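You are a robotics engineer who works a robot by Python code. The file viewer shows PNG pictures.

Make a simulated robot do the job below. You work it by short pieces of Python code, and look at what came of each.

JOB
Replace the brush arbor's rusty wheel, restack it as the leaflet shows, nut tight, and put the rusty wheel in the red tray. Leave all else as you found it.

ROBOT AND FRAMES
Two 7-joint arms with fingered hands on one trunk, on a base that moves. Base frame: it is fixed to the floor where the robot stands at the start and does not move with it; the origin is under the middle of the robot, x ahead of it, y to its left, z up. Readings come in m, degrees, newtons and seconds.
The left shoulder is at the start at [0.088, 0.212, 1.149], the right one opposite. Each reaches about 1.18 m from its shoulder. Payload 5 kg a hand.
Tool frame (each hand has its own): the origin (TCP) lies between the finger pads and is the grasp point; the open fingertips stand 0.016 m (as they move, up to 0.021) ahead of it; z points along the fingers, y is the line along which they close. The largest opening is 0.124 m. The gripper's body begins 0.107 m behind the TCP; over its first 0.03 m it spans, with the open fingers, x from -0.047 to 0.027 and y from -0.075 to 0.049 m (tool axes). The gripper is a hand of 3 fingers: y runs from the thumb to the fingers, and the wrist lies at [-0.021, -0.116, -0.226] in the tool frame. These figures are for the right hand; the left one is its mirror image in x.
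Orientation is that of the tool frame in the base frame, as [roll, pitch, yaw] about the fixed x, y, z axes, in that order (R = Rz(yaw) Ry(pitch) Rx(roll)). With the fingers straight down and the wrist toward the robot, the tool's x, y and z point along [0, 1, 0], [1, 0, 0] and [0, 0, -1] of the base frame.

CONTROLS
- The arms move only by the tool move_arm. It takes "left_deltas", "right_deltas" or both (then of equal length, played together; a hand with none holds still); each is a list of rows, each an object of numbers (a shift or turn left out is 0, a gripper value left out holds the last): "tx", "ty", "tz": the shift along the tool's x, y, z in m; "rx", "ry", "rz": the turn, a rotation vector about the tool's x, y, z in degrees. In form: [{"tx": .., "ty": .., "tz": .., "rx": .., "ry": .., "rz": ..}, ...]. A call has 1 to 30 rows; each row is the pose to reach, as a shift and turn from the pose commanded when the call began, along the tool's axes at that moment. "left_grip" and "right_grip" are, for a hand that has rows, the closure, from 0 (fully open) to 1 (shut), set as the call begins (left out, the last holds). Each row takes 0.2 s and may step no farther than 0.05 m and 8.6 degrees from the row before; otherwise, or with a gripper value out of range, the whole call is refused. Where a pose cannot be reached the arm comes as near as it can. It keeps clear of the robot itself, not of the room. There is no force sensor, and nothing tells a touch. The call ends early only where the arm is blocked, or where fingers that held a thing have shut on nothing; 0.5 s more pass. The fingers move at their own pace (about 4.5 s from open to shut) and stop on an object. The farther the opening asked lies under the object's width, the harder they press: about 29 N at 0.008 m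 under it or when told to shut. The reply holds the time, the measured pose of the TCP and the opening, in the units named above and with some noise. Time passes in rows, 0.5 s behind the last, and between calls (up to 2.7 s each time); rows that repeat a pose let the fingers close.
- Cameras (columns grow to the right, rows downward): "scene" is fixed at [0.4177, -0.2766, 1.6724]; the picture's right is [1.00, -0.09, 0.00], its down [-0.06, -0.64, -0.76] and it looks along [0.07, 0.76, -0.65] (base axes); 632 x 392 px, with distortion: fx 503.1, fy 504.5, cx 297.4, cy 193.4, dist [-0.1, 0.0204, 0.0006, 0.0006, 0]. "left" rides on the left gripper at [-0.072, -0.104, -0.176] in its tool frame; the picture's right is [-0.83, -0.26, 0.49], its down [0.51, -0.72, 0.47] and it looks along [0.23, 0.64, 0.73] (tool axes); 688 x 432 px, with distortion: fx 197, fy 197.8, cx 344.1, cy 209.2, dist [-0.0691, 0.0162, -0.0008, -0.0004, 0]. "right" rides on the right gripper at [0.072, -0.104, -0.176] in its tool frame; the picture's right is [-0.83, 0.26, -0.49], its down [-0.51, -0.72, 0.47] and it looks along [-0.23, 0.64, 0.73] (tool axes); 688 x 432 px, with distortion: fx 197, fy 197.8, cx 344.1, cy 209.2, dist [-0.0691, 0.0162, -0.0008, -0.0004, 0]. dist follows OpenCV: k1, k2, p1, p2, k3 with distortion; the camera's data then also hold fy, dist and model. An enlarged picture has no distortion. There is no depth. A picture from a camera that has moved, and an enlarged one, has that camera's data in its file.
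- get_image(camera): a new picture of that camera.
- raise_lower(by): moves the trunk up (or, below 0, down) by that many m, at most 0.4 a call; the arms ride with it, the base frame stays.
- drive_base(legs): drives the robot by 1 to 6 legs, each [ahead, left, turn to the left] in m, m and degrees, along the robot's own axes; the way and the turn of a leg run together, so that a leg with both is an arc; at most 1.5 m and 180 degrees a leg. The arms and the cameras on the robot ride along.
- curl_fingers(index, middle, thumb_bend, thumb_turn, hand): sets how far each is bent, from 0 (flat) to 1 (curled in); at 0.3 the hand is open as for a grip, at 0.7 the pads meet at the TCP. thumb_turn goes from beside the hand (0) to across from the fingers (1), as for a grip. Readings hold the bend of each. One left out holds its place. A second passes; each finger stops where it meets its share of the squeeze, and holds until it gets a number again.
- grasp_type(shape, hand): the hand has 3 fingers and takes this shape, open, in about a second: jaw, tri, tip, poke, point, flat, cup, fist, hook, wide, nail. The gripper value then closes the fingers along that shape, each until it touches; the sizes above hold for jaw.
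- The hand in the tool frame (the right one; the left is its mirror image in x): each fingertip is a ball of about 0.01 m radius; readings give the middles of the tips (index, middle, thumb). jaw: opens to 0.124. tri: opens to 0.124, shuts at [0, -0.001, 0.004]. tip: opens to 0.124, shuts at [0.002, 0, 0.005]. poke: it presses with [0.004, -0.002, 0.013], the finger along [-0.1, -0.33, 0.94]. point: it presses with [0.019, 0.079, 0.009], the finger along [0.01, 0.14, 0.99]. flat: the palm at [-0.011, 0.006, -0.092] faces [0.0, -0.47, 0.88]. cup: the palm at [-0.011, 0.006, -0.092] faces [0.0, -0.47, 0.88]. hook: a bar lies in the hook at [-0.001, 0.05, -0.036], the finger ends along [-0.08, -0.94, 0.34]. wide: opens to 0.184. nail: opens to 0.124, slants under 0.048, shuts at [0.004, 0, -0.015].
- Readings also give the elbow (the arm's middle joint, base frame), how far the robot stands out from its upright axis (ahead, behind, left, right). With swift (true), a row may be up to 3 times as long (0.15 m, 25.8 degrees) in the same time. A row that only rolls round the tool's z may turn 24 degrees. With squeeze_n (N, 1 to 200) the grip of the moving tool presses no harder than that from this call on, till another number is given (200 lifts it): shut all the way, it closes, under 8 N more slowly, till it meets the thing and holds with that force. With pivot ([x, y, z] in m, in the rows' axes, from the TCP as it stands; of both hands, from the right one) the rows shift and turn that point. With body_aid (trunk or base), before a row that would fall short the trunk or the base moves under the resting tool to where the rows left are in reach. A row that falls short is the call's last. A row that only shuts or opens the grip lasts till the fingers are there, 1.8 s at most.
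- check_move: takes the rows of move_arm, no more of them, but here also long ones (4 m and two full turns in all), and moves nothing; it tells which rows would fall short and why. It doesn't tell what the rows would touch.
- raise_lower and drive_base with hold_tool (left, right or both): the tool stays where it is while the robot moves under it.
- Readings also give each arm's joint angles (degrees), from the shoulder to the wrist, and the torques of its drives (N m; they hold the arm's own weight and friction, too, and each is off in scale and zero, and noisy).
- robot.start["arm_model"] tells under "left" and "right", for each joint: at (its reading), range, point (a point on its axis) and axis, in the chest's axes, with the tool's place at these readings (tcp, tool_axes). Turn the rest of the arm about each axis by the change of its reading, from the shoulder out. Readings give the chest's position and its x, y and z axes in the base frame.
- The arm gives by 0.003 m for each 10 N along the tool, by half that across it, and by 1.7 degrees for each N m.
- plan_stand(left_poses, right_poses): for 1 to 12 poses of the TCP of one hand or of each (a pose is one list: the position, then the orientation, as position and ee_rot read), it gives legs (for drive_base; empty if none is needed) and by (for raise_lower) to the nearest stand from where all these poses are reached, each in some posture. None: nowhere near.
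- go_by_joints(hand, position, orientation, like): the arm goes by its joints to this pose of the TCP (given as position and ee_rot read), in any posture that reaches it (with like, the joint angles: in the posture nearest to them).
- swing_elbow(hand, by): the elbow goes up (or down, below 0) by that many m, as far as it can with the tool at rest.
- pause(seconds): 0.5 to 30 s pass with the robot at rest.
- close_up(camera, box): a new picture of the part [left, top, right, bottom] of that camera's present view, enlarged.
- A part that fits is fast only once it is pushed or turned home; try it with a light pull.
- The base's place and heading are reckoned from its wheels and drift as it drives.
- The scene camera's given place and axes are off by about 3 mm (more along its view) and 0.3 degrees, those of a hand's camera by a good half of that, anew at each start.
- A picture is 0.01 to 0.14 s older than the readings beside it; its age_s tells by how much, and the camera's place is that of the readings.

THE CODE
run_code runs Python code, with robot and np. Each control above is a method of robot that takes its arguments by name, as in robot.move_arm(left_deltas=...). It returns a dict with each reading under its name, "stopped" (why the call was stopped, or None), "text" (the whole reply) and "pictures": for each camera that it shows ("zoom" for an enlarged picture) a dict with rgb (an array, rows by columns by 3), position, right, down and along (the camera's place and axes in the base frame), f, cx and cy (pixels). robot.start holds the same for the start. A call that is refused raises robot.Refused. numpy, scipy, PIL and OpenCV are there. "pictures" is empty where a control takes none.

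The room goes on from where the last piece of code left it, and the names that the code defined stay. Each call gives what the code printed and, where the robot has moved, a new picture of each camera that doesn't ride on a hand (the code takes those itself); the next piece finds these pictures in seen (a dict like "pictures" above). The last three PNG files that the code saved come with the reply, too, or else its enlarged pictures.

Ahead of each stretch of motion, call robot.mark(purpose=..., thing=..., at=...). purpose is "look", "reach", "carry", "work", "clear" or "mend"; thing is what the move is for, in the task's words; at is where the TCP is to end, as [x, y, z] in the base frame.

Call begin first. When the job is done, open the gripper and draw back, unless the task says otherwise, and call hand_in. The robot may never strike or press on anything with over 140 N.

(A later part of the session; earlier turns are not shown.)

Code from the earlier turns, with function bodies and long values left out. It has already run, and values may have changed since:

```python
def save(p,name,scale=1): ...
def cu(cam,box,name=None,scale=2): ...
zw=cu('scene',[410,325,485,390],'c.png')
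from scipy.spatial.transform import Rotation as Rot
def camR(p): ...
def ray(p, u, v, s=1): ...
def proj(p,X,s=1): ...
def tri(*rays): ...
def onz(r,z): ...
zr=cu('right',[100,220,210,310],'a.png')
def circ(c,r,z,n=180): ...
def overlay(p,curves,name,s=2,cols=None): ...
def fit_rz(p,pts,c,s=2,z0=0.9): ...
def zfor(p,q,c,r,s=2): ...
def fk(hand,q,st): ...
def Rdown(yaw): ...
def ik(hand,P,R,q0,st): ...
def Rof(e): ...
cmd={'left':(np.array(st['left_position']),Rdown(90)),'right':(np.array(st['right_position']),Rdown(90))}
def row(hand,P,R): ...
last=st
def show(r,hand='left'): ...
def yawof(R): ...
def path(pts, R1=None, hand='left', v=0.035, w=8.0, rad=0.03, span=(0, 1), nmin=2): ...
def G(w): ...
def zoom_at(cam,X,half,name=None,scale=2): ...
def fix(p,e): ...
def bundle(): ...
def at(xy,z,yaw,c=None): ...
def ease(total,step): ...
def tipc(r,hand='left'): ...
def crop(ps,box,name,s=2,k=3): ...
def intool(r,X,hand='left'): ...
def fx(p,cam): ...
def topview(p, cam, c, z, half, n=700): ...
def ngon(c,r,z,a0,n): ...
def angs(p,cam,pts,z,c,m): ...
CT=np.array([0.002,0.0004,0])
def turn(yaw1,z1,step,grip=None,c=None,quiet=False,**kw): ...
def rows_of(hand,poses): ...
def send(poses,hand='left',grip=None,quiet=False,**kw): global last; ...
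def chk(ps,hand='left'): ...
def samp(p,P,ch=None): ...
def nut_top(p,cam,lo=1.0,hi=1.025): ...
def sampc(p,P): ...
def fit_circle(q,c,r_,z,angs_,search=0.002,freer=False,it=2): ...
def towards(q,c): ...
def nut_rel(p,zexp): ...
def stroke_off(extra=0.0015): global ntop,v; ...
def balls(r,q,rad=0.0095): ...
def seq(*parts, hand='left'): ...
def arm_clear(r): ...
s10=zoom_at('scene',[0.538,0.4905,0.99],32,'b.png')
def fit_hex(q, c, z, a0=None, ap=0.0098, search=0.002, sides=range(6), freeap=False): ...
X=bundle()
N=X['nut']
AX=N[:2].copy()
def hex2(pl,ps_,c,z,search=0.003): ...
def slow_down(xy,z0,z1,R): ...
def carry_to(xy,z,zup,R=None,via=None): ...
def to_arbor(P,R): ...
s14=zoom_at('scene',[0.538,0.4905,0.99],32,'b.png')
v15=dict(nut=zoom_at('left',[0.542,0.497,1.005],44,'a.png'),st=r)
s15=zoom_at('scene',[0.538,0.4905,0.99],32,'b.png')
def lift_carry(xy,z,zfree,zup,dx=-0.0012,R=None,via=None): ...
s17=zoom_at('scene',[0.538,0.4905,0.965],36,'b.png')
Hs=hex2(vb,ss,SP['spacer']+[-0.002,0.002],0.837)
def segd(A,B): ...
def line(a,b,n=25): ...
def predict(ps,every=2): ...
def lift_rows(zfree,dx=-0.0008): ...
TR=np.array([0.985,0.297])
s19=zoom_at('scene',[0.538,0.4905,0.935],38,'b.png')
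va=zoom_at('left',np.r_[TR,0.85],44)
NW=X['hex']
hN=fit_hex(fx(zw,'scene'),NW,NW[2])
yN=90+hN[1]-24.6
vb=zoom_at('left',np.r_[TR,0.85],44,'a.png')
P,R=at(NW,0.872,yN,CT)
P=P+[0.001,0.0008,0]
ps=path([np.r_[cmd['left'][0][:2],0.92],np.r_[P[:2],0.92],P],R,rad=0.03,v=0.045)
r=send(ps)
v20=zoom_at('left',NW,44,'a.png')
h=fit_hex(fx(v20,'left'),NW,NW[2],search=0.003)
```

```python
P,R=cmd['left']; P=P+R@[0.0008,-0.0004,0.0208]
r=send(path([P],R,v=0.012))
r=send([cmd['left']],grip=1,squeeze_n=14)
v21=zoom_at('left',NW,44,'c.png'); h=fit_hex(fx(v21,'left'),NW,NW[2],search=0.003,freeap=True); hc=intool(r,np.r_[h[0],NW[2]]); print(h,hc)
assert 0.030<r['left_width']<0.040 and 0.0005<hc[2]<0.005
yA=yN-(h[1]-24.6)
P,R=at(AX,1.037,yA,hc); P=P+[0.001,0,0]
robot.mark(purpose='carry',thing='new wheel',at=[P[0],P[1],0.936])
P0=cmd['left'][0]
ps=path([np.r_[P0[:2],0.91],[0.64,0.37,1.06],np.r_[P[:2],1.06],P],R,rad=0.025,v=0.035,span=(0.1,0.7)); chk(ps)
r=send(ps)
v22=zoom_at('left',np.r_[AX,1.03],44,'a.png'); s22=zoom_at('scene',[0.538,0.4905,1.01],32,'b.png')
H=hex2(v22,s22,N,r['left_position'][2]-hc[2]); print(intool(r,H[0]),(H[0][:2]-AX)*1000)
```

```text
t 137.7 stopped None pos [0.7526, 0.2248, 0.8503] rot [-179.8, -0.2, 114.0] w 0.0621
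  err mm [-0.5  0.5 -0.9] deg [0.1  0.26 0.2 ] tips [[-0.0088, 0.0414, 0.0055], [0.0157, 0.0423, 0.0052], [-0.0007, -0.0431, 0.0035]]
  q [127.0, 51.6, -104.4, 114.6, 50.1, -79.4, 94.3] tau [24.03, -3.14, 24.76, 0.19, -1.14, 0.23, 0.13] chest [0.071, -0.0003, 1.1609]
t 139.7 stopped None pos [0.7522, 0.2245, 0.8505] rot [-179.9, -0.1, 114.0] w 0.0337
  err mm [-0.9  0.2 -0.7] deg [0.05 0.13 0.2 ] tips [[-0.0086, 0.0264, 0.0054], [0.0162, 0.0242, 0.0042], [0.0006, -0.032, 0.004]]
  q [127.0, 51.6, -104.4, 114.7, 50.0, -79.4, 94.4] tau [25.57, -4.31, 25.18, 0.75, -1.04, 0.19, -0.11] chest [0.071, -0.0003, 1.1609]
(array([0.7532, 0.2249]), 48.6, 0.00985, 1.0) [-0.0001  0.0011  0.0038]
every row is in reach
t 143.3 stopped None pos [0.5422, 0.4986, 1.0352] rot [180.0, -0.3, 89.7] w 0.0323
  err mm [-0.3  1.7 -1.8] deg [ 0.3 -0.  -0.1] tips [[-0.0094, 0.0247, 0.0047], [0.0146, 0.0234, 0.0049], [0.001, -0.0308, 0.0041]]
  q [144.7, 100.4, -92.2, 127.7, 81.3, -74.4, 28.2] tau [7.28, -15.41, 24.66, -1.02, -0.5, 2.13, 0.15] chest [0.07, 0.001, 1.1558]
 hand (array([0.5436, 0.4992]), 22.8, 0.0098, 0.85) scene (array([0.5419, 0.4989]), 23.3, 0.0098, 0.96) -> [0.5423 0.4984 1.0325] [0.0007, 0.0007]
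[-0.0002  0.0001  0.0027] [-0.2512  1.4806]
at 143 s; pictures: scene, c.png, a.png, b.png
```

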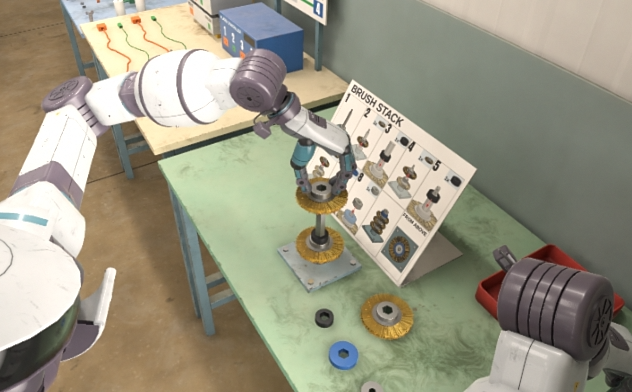

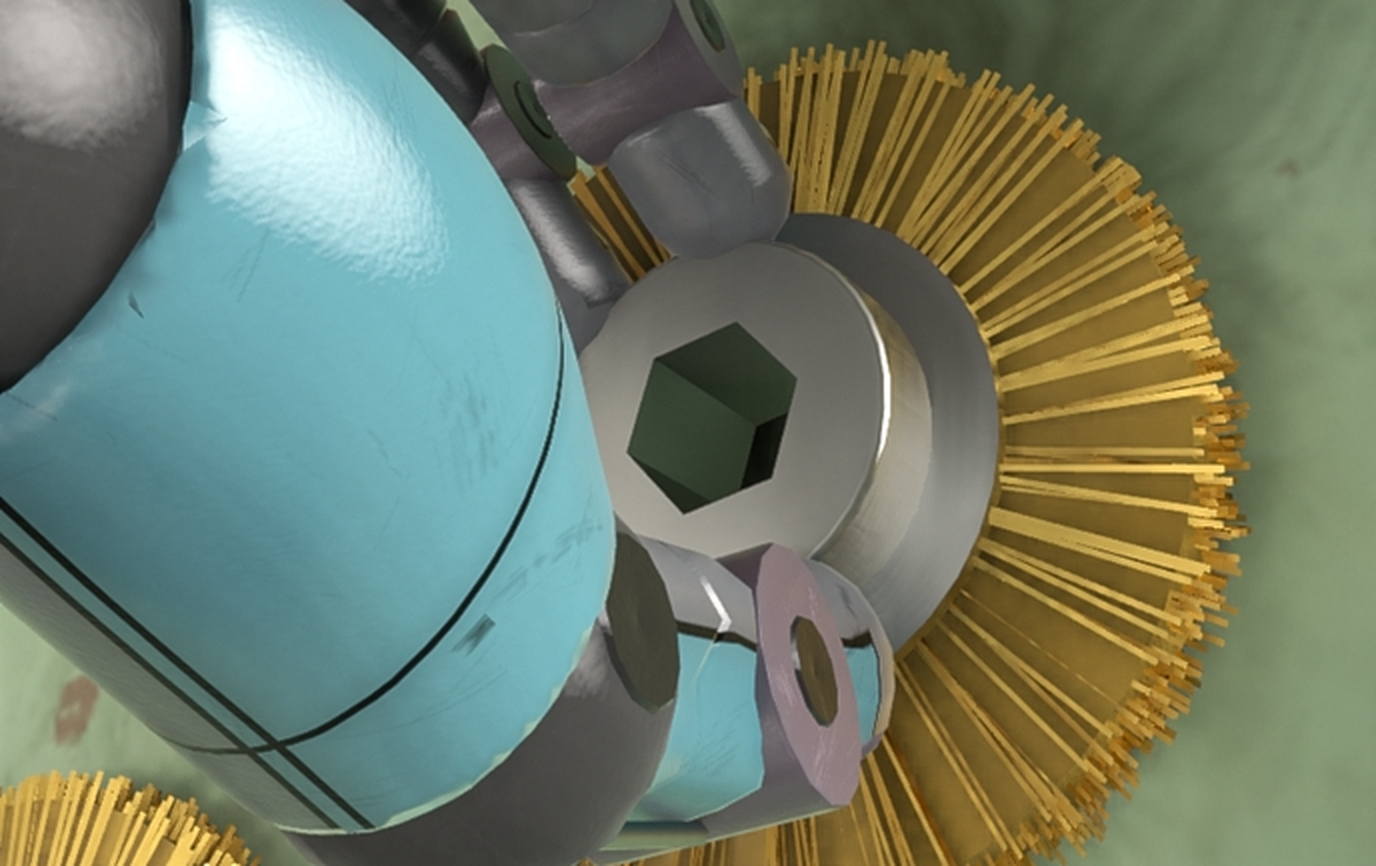

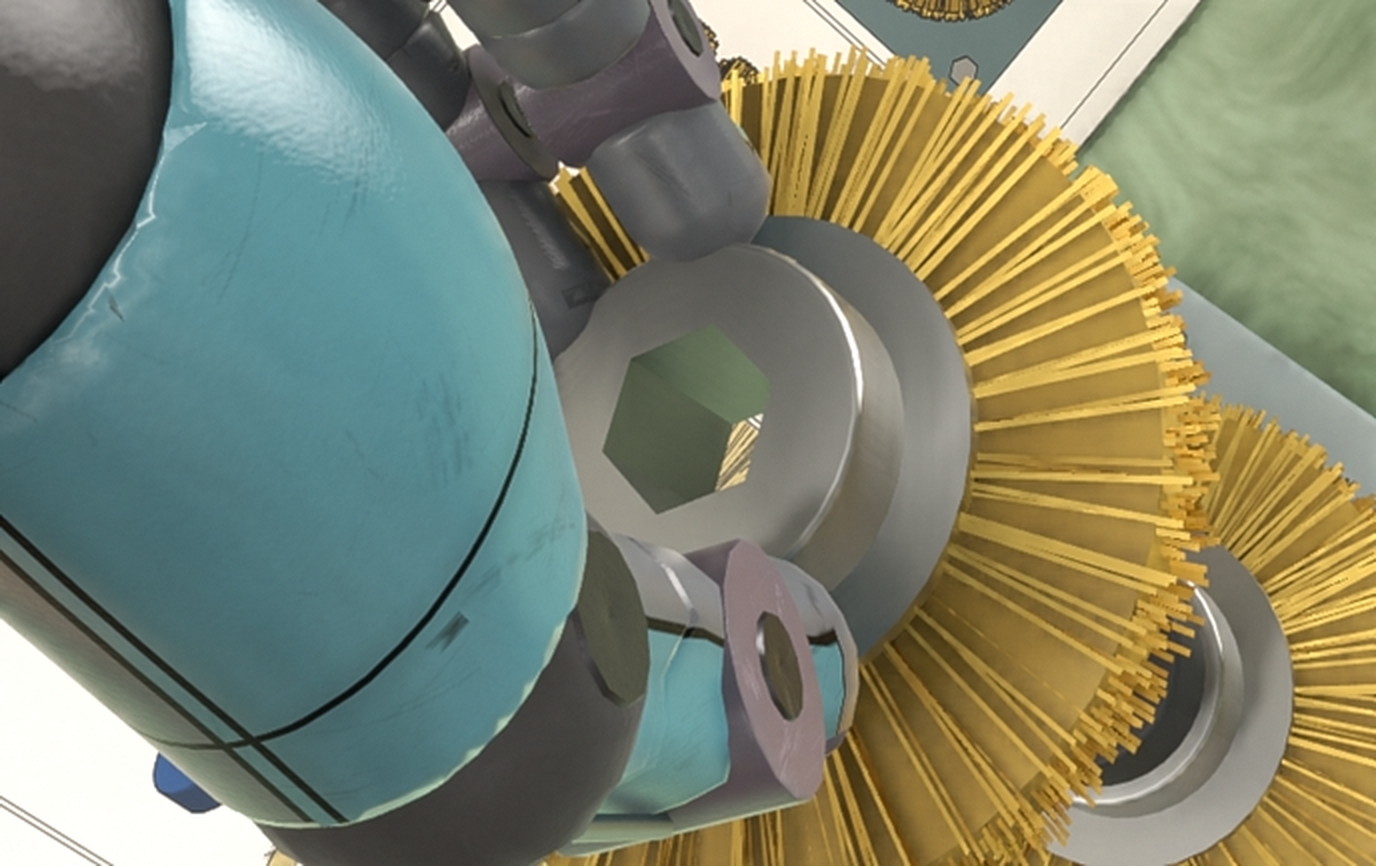

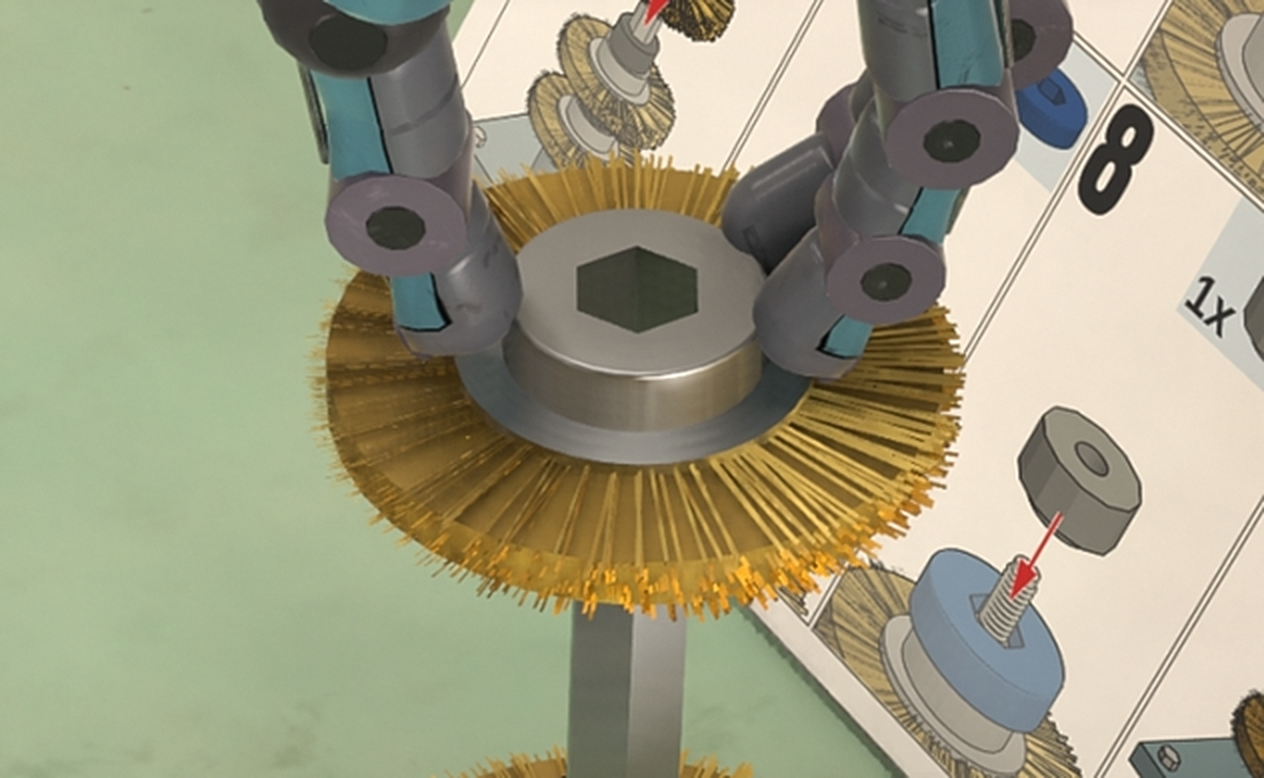

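```python
def tilt(pl,ps_,H,dz,r_):
    # lateral offsets of a lower circle against the top hex, as seen by both cameras
    A=[];b=[]
    for p,cam in ((pl,'left'),(ps_,'scene')):
        q=fx(p,cam); a=towards(q,H); h=fit_hex(q,H,H[2]); c=fit_circle(q,h[0],r_,H[2]-dz,a+(np.arange(-60,61,3) if cam=='scene' else np.arange(-10,110,3)),search=0.001)
        A+= [[1,0,np.cos(np.radians(a))],[0,1,np.sin(np.radians(a))]]; b+=list(c[0]-h[0]); print('  ',cam,(c[0]-h[0])*1000,c[2])
    return np.linalg.lstsq(np.array(A),np.array(b),rcond=None)[0]*1000
print(tilt(v22,s22,H[0],0.012,0.03)); print(tilt(v15['nut'],s15,np.array([0.5413,0.4967,1.0057]),0.012,0.03))
def nudge(dxy,dyaw,dz,v=0.012,**kw):
    P,R=cmd['left']; n=max(2,int(np.ceil(abs(dz)/v))+1); fs=(1-np.cos(np.pi*np.arange(1,n+1)/n))/2*0.5+np.arange(1,n+1)/n*0.5
    R1=Rot.from_euler('z',dyaw,degrees=True).as_matrix()@R
    return send([(P+np.r_[dxy,dz*f],R1) for f in fs],**kw)
r=nudge([0.0005,-0.0015],1.4,-0.0235)
v23=zoom_at('left',np.r_[AX,1.008],44,'a.png'); s23=zoom_at('scene',[0.538,0.4905,0.99],32,'b.png')
H=hex2(v23,s23,N,r['left_position'][2]-0.003); print(intool(r,H[0]),(H[0][:2]-AX)*1000)
```

```text
left [0.082  0.2608] 0.9
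   scene [0.0016 0.1701] 1.0
[ 0.0294  0.1959 -0.0252]
   left [ 0.0969 -0.0278] 0.9
   scene [-0.0915  0.2223] 1.0
[-0.179  -0.1916 -0.3713]
t 144.3 stopped None pos [0.5444, 0.4964, 1.0128] rot [179.8, -0.2, 91.3] w 0.0323
  err mm [ 1.4  1.  -0.7] deg [ 0.2 -0.2  0.1] tips [[-0.0094, 0.0247, 0.0047], [0.0146, 0.0234, 0.0049], [0.001, -0.0308, 0.0041]]
  q [142.6, 101.0, -93.4, 128.7, 78.4, -72.2, 30.6] tau [7.14, -13.42, 24.5, -0.95, -0.54, 2.05, 0.01] chest [0.0701, 0.0011, 1.1558]
 hand (array([0.5419, 0.4978]), 24.5, 0.0098, 0.98) scene (array([0.5424, 0.4969]), 24.5, 0.0098, 0.96) -> [0.5426 0.4984 1.0085] [0.0, 0.0]
[ 0.002  -0.0017  0.0043] [0.0718 1.4908]
at 144 s; pictures: scene, a.png, b.png
```

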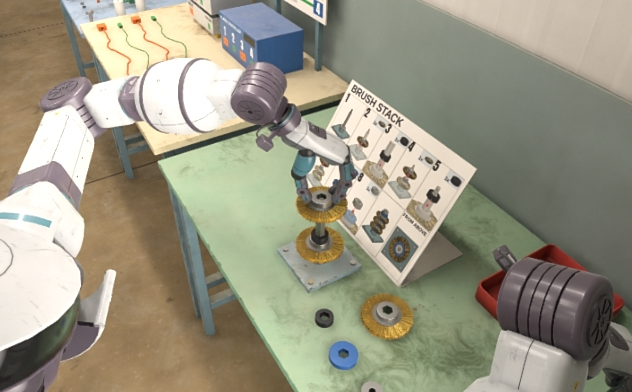

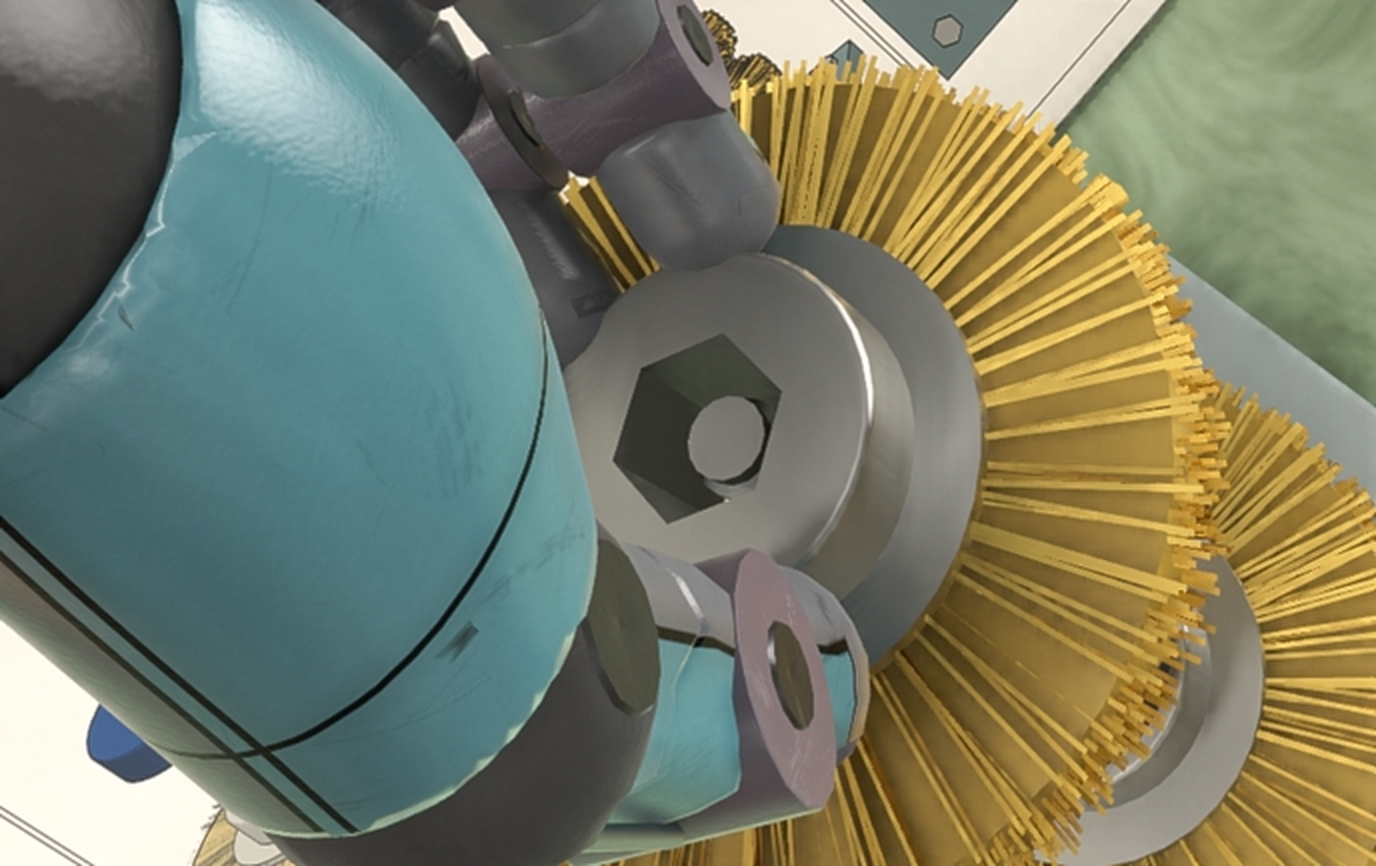

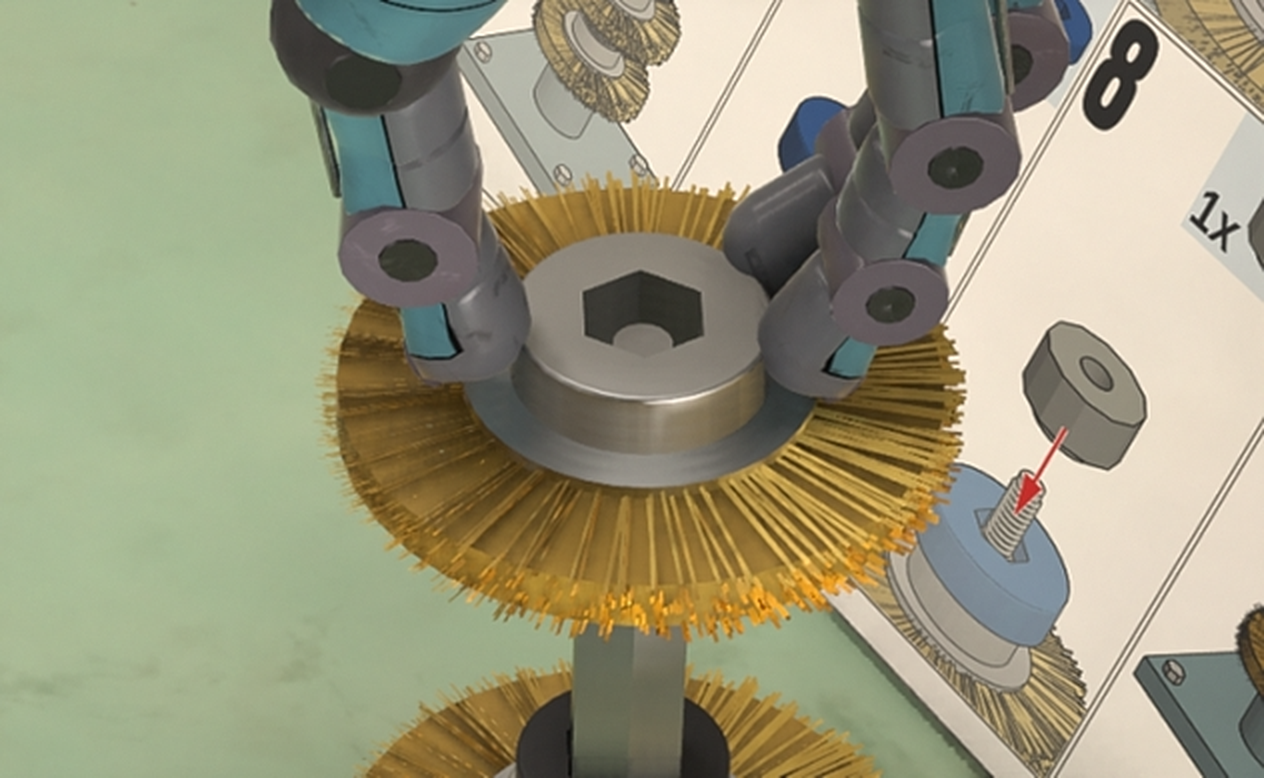

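```python
def find_circle(q,c,r_,z,search=0.003):
    g=np.arange(-search,search+1e-9,0.0002); D=np.array([(x,y) for x in g for y in g]); a=np.radians(np.arange(0,360,10)); u=np.c_[np.cos(a),np.sin(a)]
    f=lambda rr_: sampc(q,np.c_[((np.array(c[:2])+D)[:,None]+(u*rr_)[None]).reshape(-1,2),np.full(len(D)*len(u),z)]).reshape(len(D),len(u),3)
    sc=np.sqrt(np.linalg.norm(f(r_+0.0003)-f(r_-0.0003),axis=2)).mean(1)
    return fit_circle(q,np.array(c[:2])+D[sc.argmax()],r_,z,np.arange(0,360,8),search=0.0005)
def anchor(p):
    c=find_circle(fx(p,'left'),N,0.005,N[2]); print(' stud seen at',c)
    p=dict(p); p['position']=p['position']+np.r_[N[:2]-c[0],0]; return p
print(find_circle(fx(s10,'scene'),N,0.005,N[2]),N)
H=hex2(anchor(v23),s23,N,1.009); print((H[0][:2]-AX)*1000)
```

```text
(array([0.5425, 0.4967]), 0.005, 0.98) [0.5426 0.4969 1.0034]
 stud seen at (array([0.5424, 0.4972]), 0.005, 1.0)
 hand (array([0.5425, 0.4978]), 24.5, 0.0098, 0.98) scene (array([0.5425, 0.4978]), 24.7, 0.0098, 0.96) -> [0.5425 0.4978 1.0089] [0.0, 0.0]
[-0.0119  0.9495]
at 144 s; pictures: none, as the robot has not moved
```

```python
def insert(dxy,dyaw,dzs):
    P,R=cmd['left']; R1=Rot.from_euler('z',dyaw,degrees=True).as_matrix()@R
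    return send([(P+np.r_[dxy,-d],R1) for d in dzs])
r=insert([0,-0.0011],0,[0.0005,0.002,0.004,0.007,0.010])
v24=zoom_at('left',np.r_[AX,1.0],44,'a.png'); s24=zoom_at('scene',[0.538,0.4905,0.99],32,'b.png')
H=hex2(anchor(v24),s24,N,0.999); print((H[0][:2]-AX)*1000)
```

```text
t 145.6 stopped None pos [0.5438, 0.4943, 1.0037] rot [179.8, -0.2, 91.3] w 0.0323
  err mm [ 0.8 -0.   0.2] deg [ 0.2 -0.2  0.1] tips [[-0.0094, 0.0247, 0.0047], [0.0146, 0.0234, 0.0049], [0.0003, -0.0311, 0.0034]]
  q [141.6, 101.2, -93.9, 129.2, 77.4, -71.1, 31.1] tau [6.74, -13.68, 25.02, -1.44, -0.16, 2.58, 0.21] chest [0.0702, 0.0013, 1.1558]
 stud seen at (array([0.5428, 0.4988]), 0.005, 0.82)
 hand (array([0.5425, 0.4959]), 24.6, 0.0098, 0.78) scene (array([0.5427, 0.4955]), 25.6, 0.0098, 0.72) -> [0.5428 0.496  0.9986] [0.0, 0.0]
[ 0.2272 -0.8598]
at 146 s; pictures: scene, a.png, b.png
```

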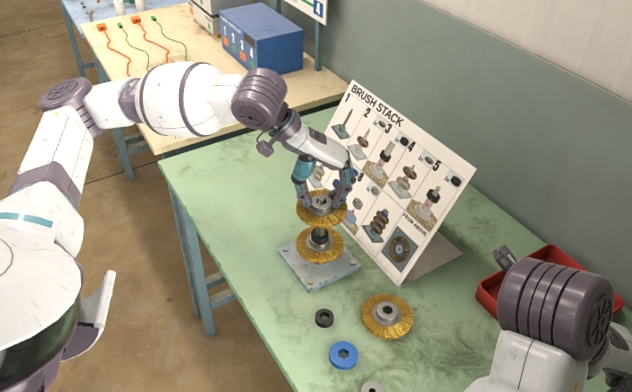

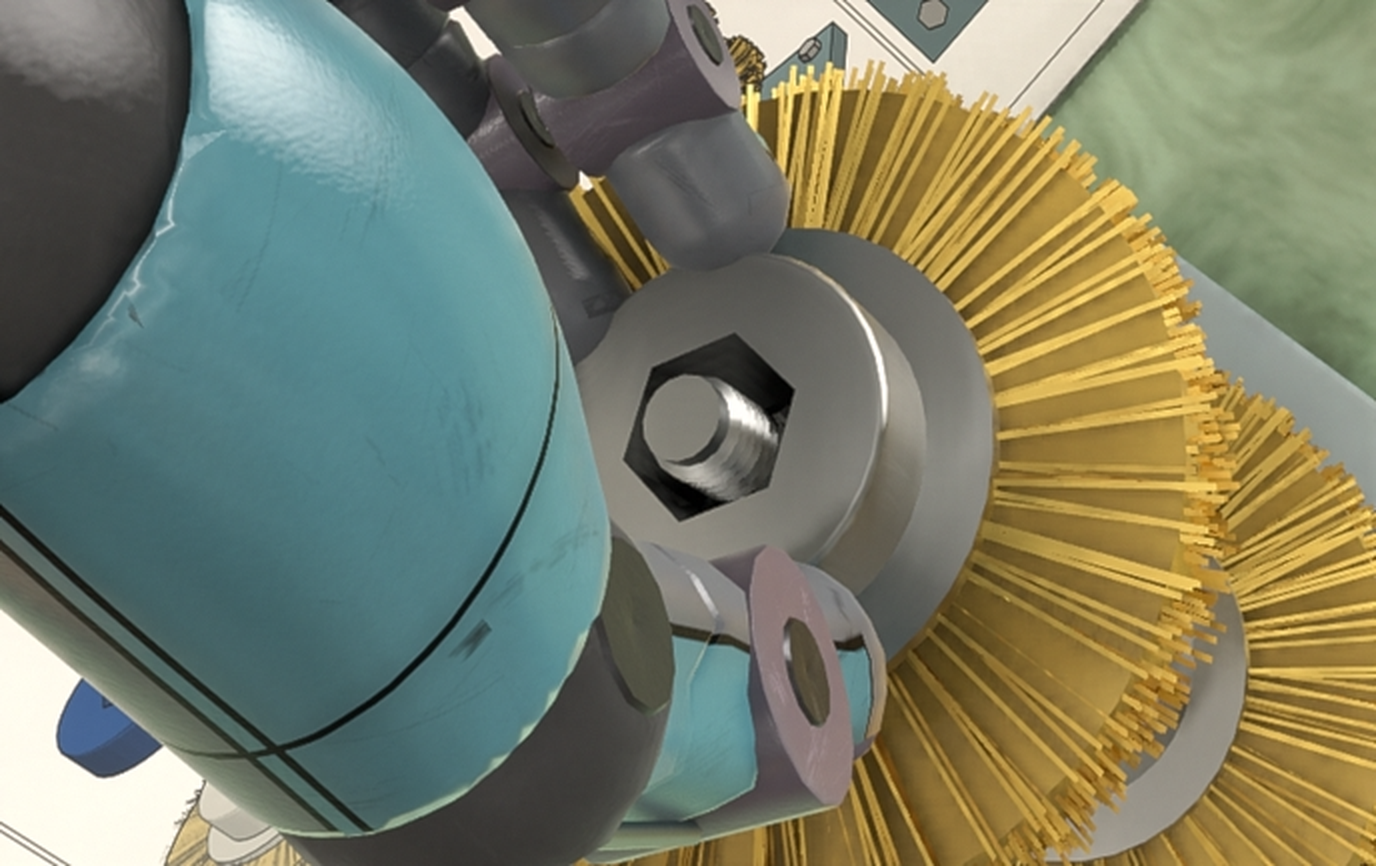

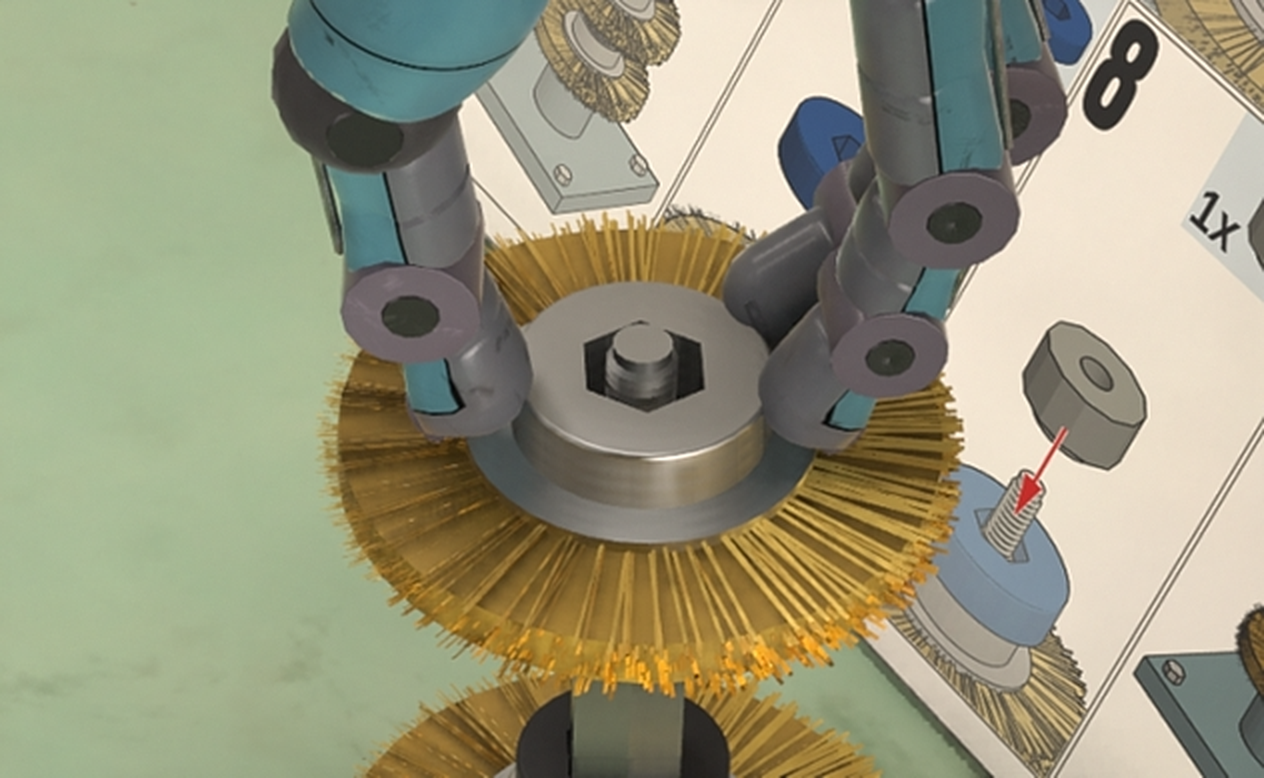

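```python
r=insert([-0.0002,0.0006],0,[0.003,0.008,0.015,0.022,0.028])
assert r['left_position'][2]-cmd['left'][0][2]<0.0025
r=insert([0,0],0,[0.005,0.014,0.023,0.031,0.0355,0.0372])
v25=zoom_at('left',np.r_[AX,0.94],44,'a.png'); s25=zoom_at('scene',[0.538,0.4905,0.965],36,'b.png')
def level(ps_,r_,z):
    q=fx(ps_,'scene'); a=towards(q,N); c=fit_circle(q,N,r_,z,a+np.arange(-55,56,3),search=0.003)
    o=N[:2]-q['position'][:2]; L=np.linalg.norm(o); o/=L; d=c[0]-N[:2]
    return round(z+(d@o)*(q['position'][2]-z)/L,4),c[2]
print('flange level new',level(s25,0.03,0.921),'rusty was',level(s17,0.03,0.921),'bottom',level(s19,0.03,0.883),'top',level(s14,0.03,0.961))
```

```text
t 147.0 stopped None pos [0.5443, 0.495, 0.9748] rot [179.8, -0.2, 91.3] w 0.0323
  err mm [ 1.5  0.1 -0.7] deg [ 0.2 -0.2  0.1] tips [[-0.0094, 0.0247, 0.0047], [0.0152, 0.0225, 0.0048], [0.0003, -0.0311, 0.0034]]
  q [143.0, 102.0, -99.5, 129.7, 74.4, -68.2, 31.5] tau [8.1, -14.59, 25.75, 0.18, -0.16, 2.51, 0.1] chest [0.0705, 0.0005, 1.1581]
t 148.4 stopped None pos [0.5437, 0.4953, 0.9372] rot [179.8, -0.2, 91.3] w 0.0323
  err mm [ 0.9  0.4 -1.1] deg [ 0.2 -0.2  0.1] tips [[-0.0094, 0.0247, 0.0047], [0.0146, 0.0242, 0.0047], [0.0003, -0.0311, 0.0034]]
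  q [139.5, 102.8, -101.8, 130.2, 70.7, -63.5, 32.7] tau [6.59, -13.18, 24.39, 0.6, -0.13, 2.1, 0.14] chest [0.0706, 0.0003, 1.1582]
flange level new (np.float64(0.9214), 1.0) rusty was (np.float64(0.9192), 0.78) bottom (np.float64(0.882), 0.95) top (np.float64(0.9614), 1.0)
at 148 s; pictures: scene, a.png, b.png
```

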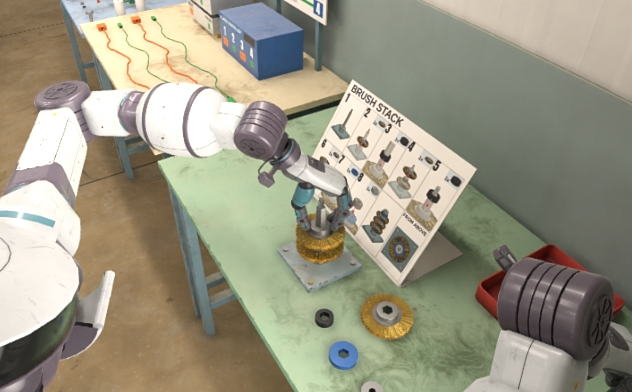

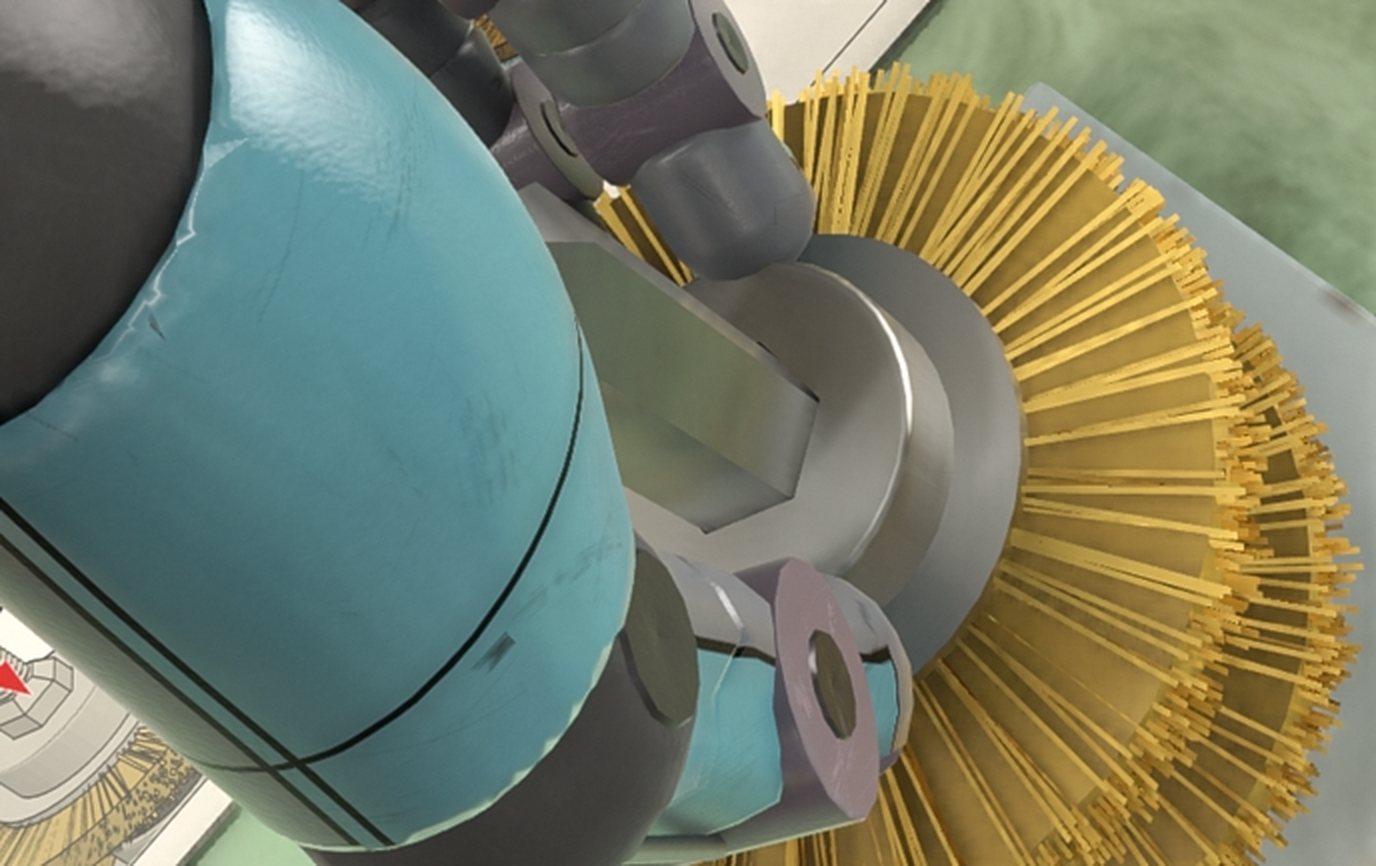

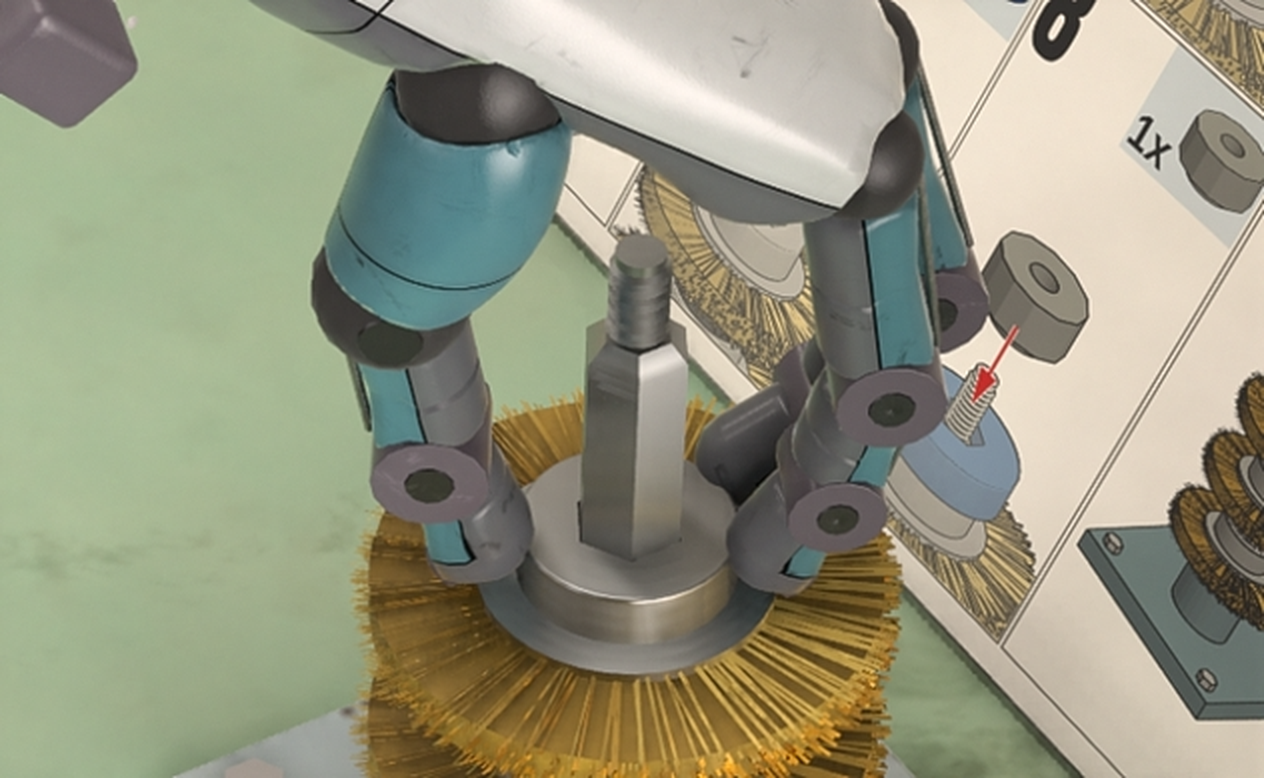

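```python
def from_arbor(P,R):
    P0=cmd['left'][0]
    return [cmd['left']]+path([np.r_[P0[:2],1.045],np.r_[P0[:2]+(P[:2]-P0[:2])*0.55,1.045],np.r_[P[:2],0.905],P+[0,0,0.004]],R,rad=0.025,v=0.04,span=(0.25,0.8))+[(P,R)]
P,R=at(Hs[0],0.840,90,[0.0015,0.0,0])
robot.mark(purpose='reach',thing='spacer',at=P.tolist())
ps=from_arbor(P,R); chk(ps)
r=send(ps,grip=G(0.06))
v26=zoom_at('left',Hs[0],44,'a.png'); h=fit_hex(fx(v26,'left'),Hs[0],0.8365,search=0.003); hc=intool(r,np.r_[h[0],0.8365]); print(h,hc)
```

```text
every row is in reach
t 152.6 stopped None pos [0.5339, 0.3313, 0.8403] rot [180.0, 0.0, 89.9] w 0.0602
  err mm [ 1.6 -0.6  0.3] deg [ 0.  -0.  -0.1] tips [[-0.0079, 0.04, 0.0049], [0.0163, 0.0401, 0.0046], [-0.0011, -0.0408, 0.0029]]
  q [123.6, 88.2, -104.8, 142.2, 44.8, -62.3, 65.7] tau [10.72, -2.39, 19.74, 1.99, -0.75, 1.06, 0.11] chest [0.0702, 0.0, 1.1585]
(array([0.5318, 0.3338]), 24.0, 0.0098, 0.91) [ 0.0025 -0.0021  0.0038]
at 153 s; pictures: scene, a.png
```

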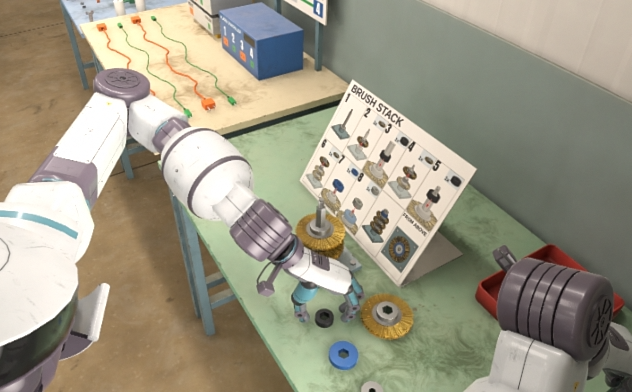

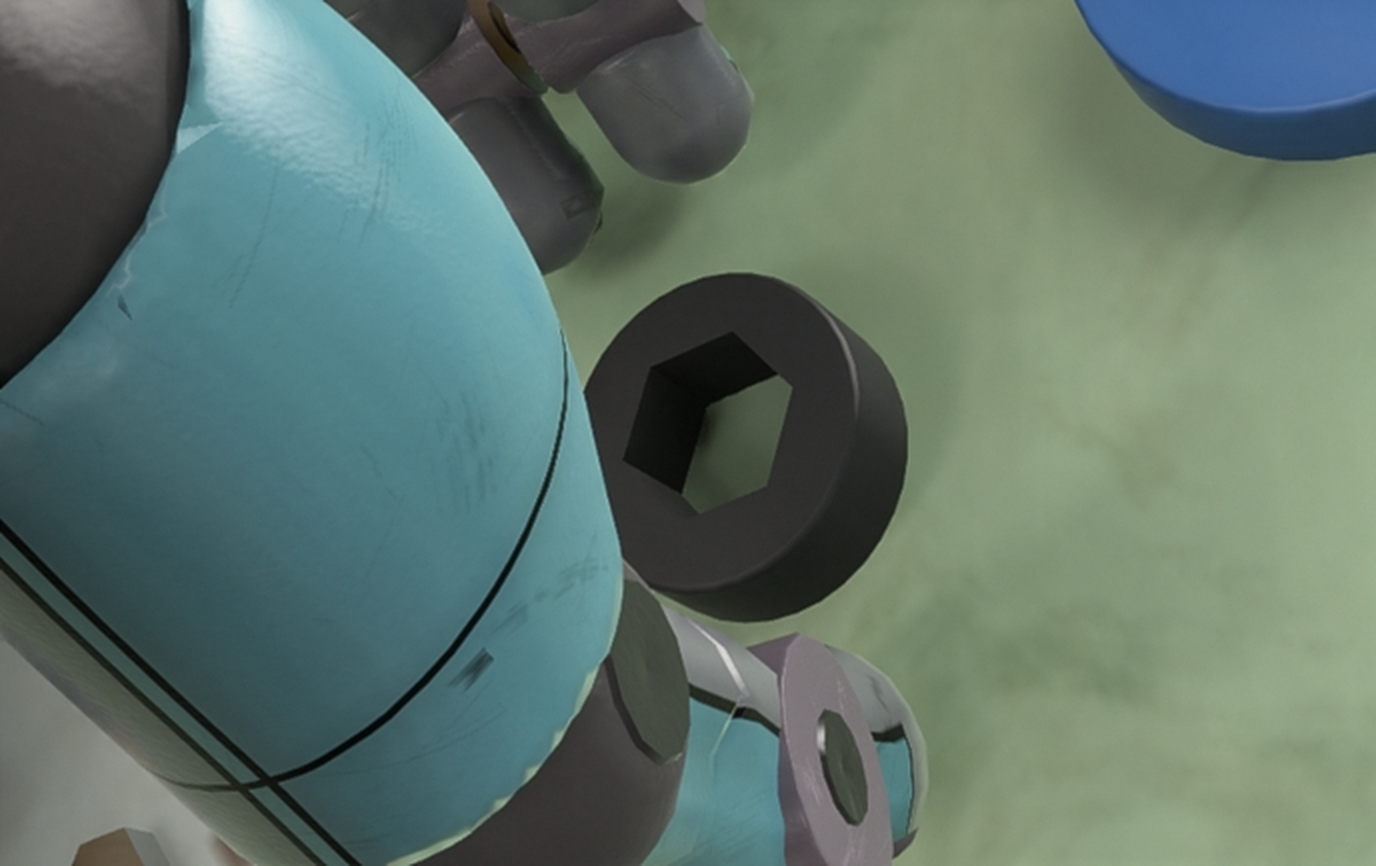

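```python
def grip_meas(shift,c,ztop,wr,n=6):
    P,R=cmd['left']
    r=send([(P+R@np.array(shift),R)]*n if np.any(shift) else [(P,R)],grip=1,squeeze_n=14)
    p=zoom_at('left',np.r_[c[:2],ztop],44,'c.png'); h=fit_hex(fx(p,'left'),c,ztop,search=0.003); hc=intool(r,np.r_[h[0],ztop]); print(h,hc)
    assert wr[0]<r['left_width']<wr[1] and h[3]>0.6
    return hc,r['left_ee_rot'][2]-(h[1]-24.6)
def to_stud(hc,yaw,ztop,off):
    P,R=at(AX,ztop+hc[2],yaw,hc); P=P-off; P0=cmd['left'][0]
    ps=path([np.r_[P0[:2],0.905],np.r_[P0[:2]+(P[:2]-P0[:2])*0.42,1.068],np.r_[P[:2],1.068],np.r_[P[:2],1.042]],R,rad=0.02,v=0.035,span=(0.1,0.7))
    n=int(np.ceil((1.042-P[2])/0.009)); ps+=[(np.r_[P[:2],z],R) for z in np.linspace(1.042,P[2],n+1)[1:]]
    chk(ps); return send(ps)
def look_stud(z):
    a=zoom_at('left',np.r_[AX,z],44,'a.png'); b=zoom_at('scene',[0.538,0.4905,0.99],32,'b.png')
    H=hex2(anchor(a),b,N,z); print('off mm',(H[0][:2]-AX)*1000); return H,a,b
hc,yA=grip_meas([0.0005,-0.0015,0.0015],Hs[0],0.8365,(0.024,0.033))
robot.mark(purpose='carry',thing='spacer',at=[AX[0],AX[1],0.95])
OFFA=np.array([0.0003,0.001,-0.001])
r=to_stud(hc,yA,1.005,OFFA)
H,v27,s27=look_stud(1.005)
```

```text
t 154.3 stopped None pos [0.5325, 0.3312, 0.84] rot [180.0, 0.0, 89.9] w 0.0301
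  err mm [ 1.7 -1.2  1.5] deg [ 0.  -0.  -0.1] tips [[-0.0082, 0.0238, 0.0042], [0.0165, 0.0227, 0.005], [0.0002, -0.0287, 0.0039]]
  q [123.4, 88.5, -104.8, 142.4, 44.6, -62.2, 65.8] tau [8.55, -2.81, 20.75, 2.33, -0.77, 1.17, -0.05] chest [0.0701, 0.0, 1.1585]
(array([0.53  , 0.3351]), 23.4, 0.0098, 0.85) [ 0.0039 -0.0025  0.0035]
every row is in reach
t 158.1 stopped None pos [0.5467, 0.4919, 1.0084] rot [-180.0, 0.2, 90.8] w 0.0273
  err mm [ 1.9 -0.1 -1.1] deg [-0.2 -0.  -0.3] tips [[-0.0093, 0.0214, 0.0043], [0.015, 0.021, 0.0054], [-0.0005, -0.0281, 0.0043]]
  q [136.3, 100.6, -88.6, 128.8, 78.7, -70.4, 31.1] tau [7.75, -9.87, 23.12, -2.25, -0.24, 1.8, 0.05] chest [0.0714, 0.0001, 1.1562]
 stud seen at (array([0.5438, 0.4972]), 0.005, 0.87)
 hand (array([0.5444, 0.4946]), 23.0, 0.0098, 0.67) scene (array([0.5445, 0.4944]), 23.7, 0.0098, 0.67) -> [0.5445 0.4947 1.0048] [0.0, 0.0]
off mm [ 1.9586 -2.2248]
at 158 s; pictures: scene, c.png, a.png, b.png
```

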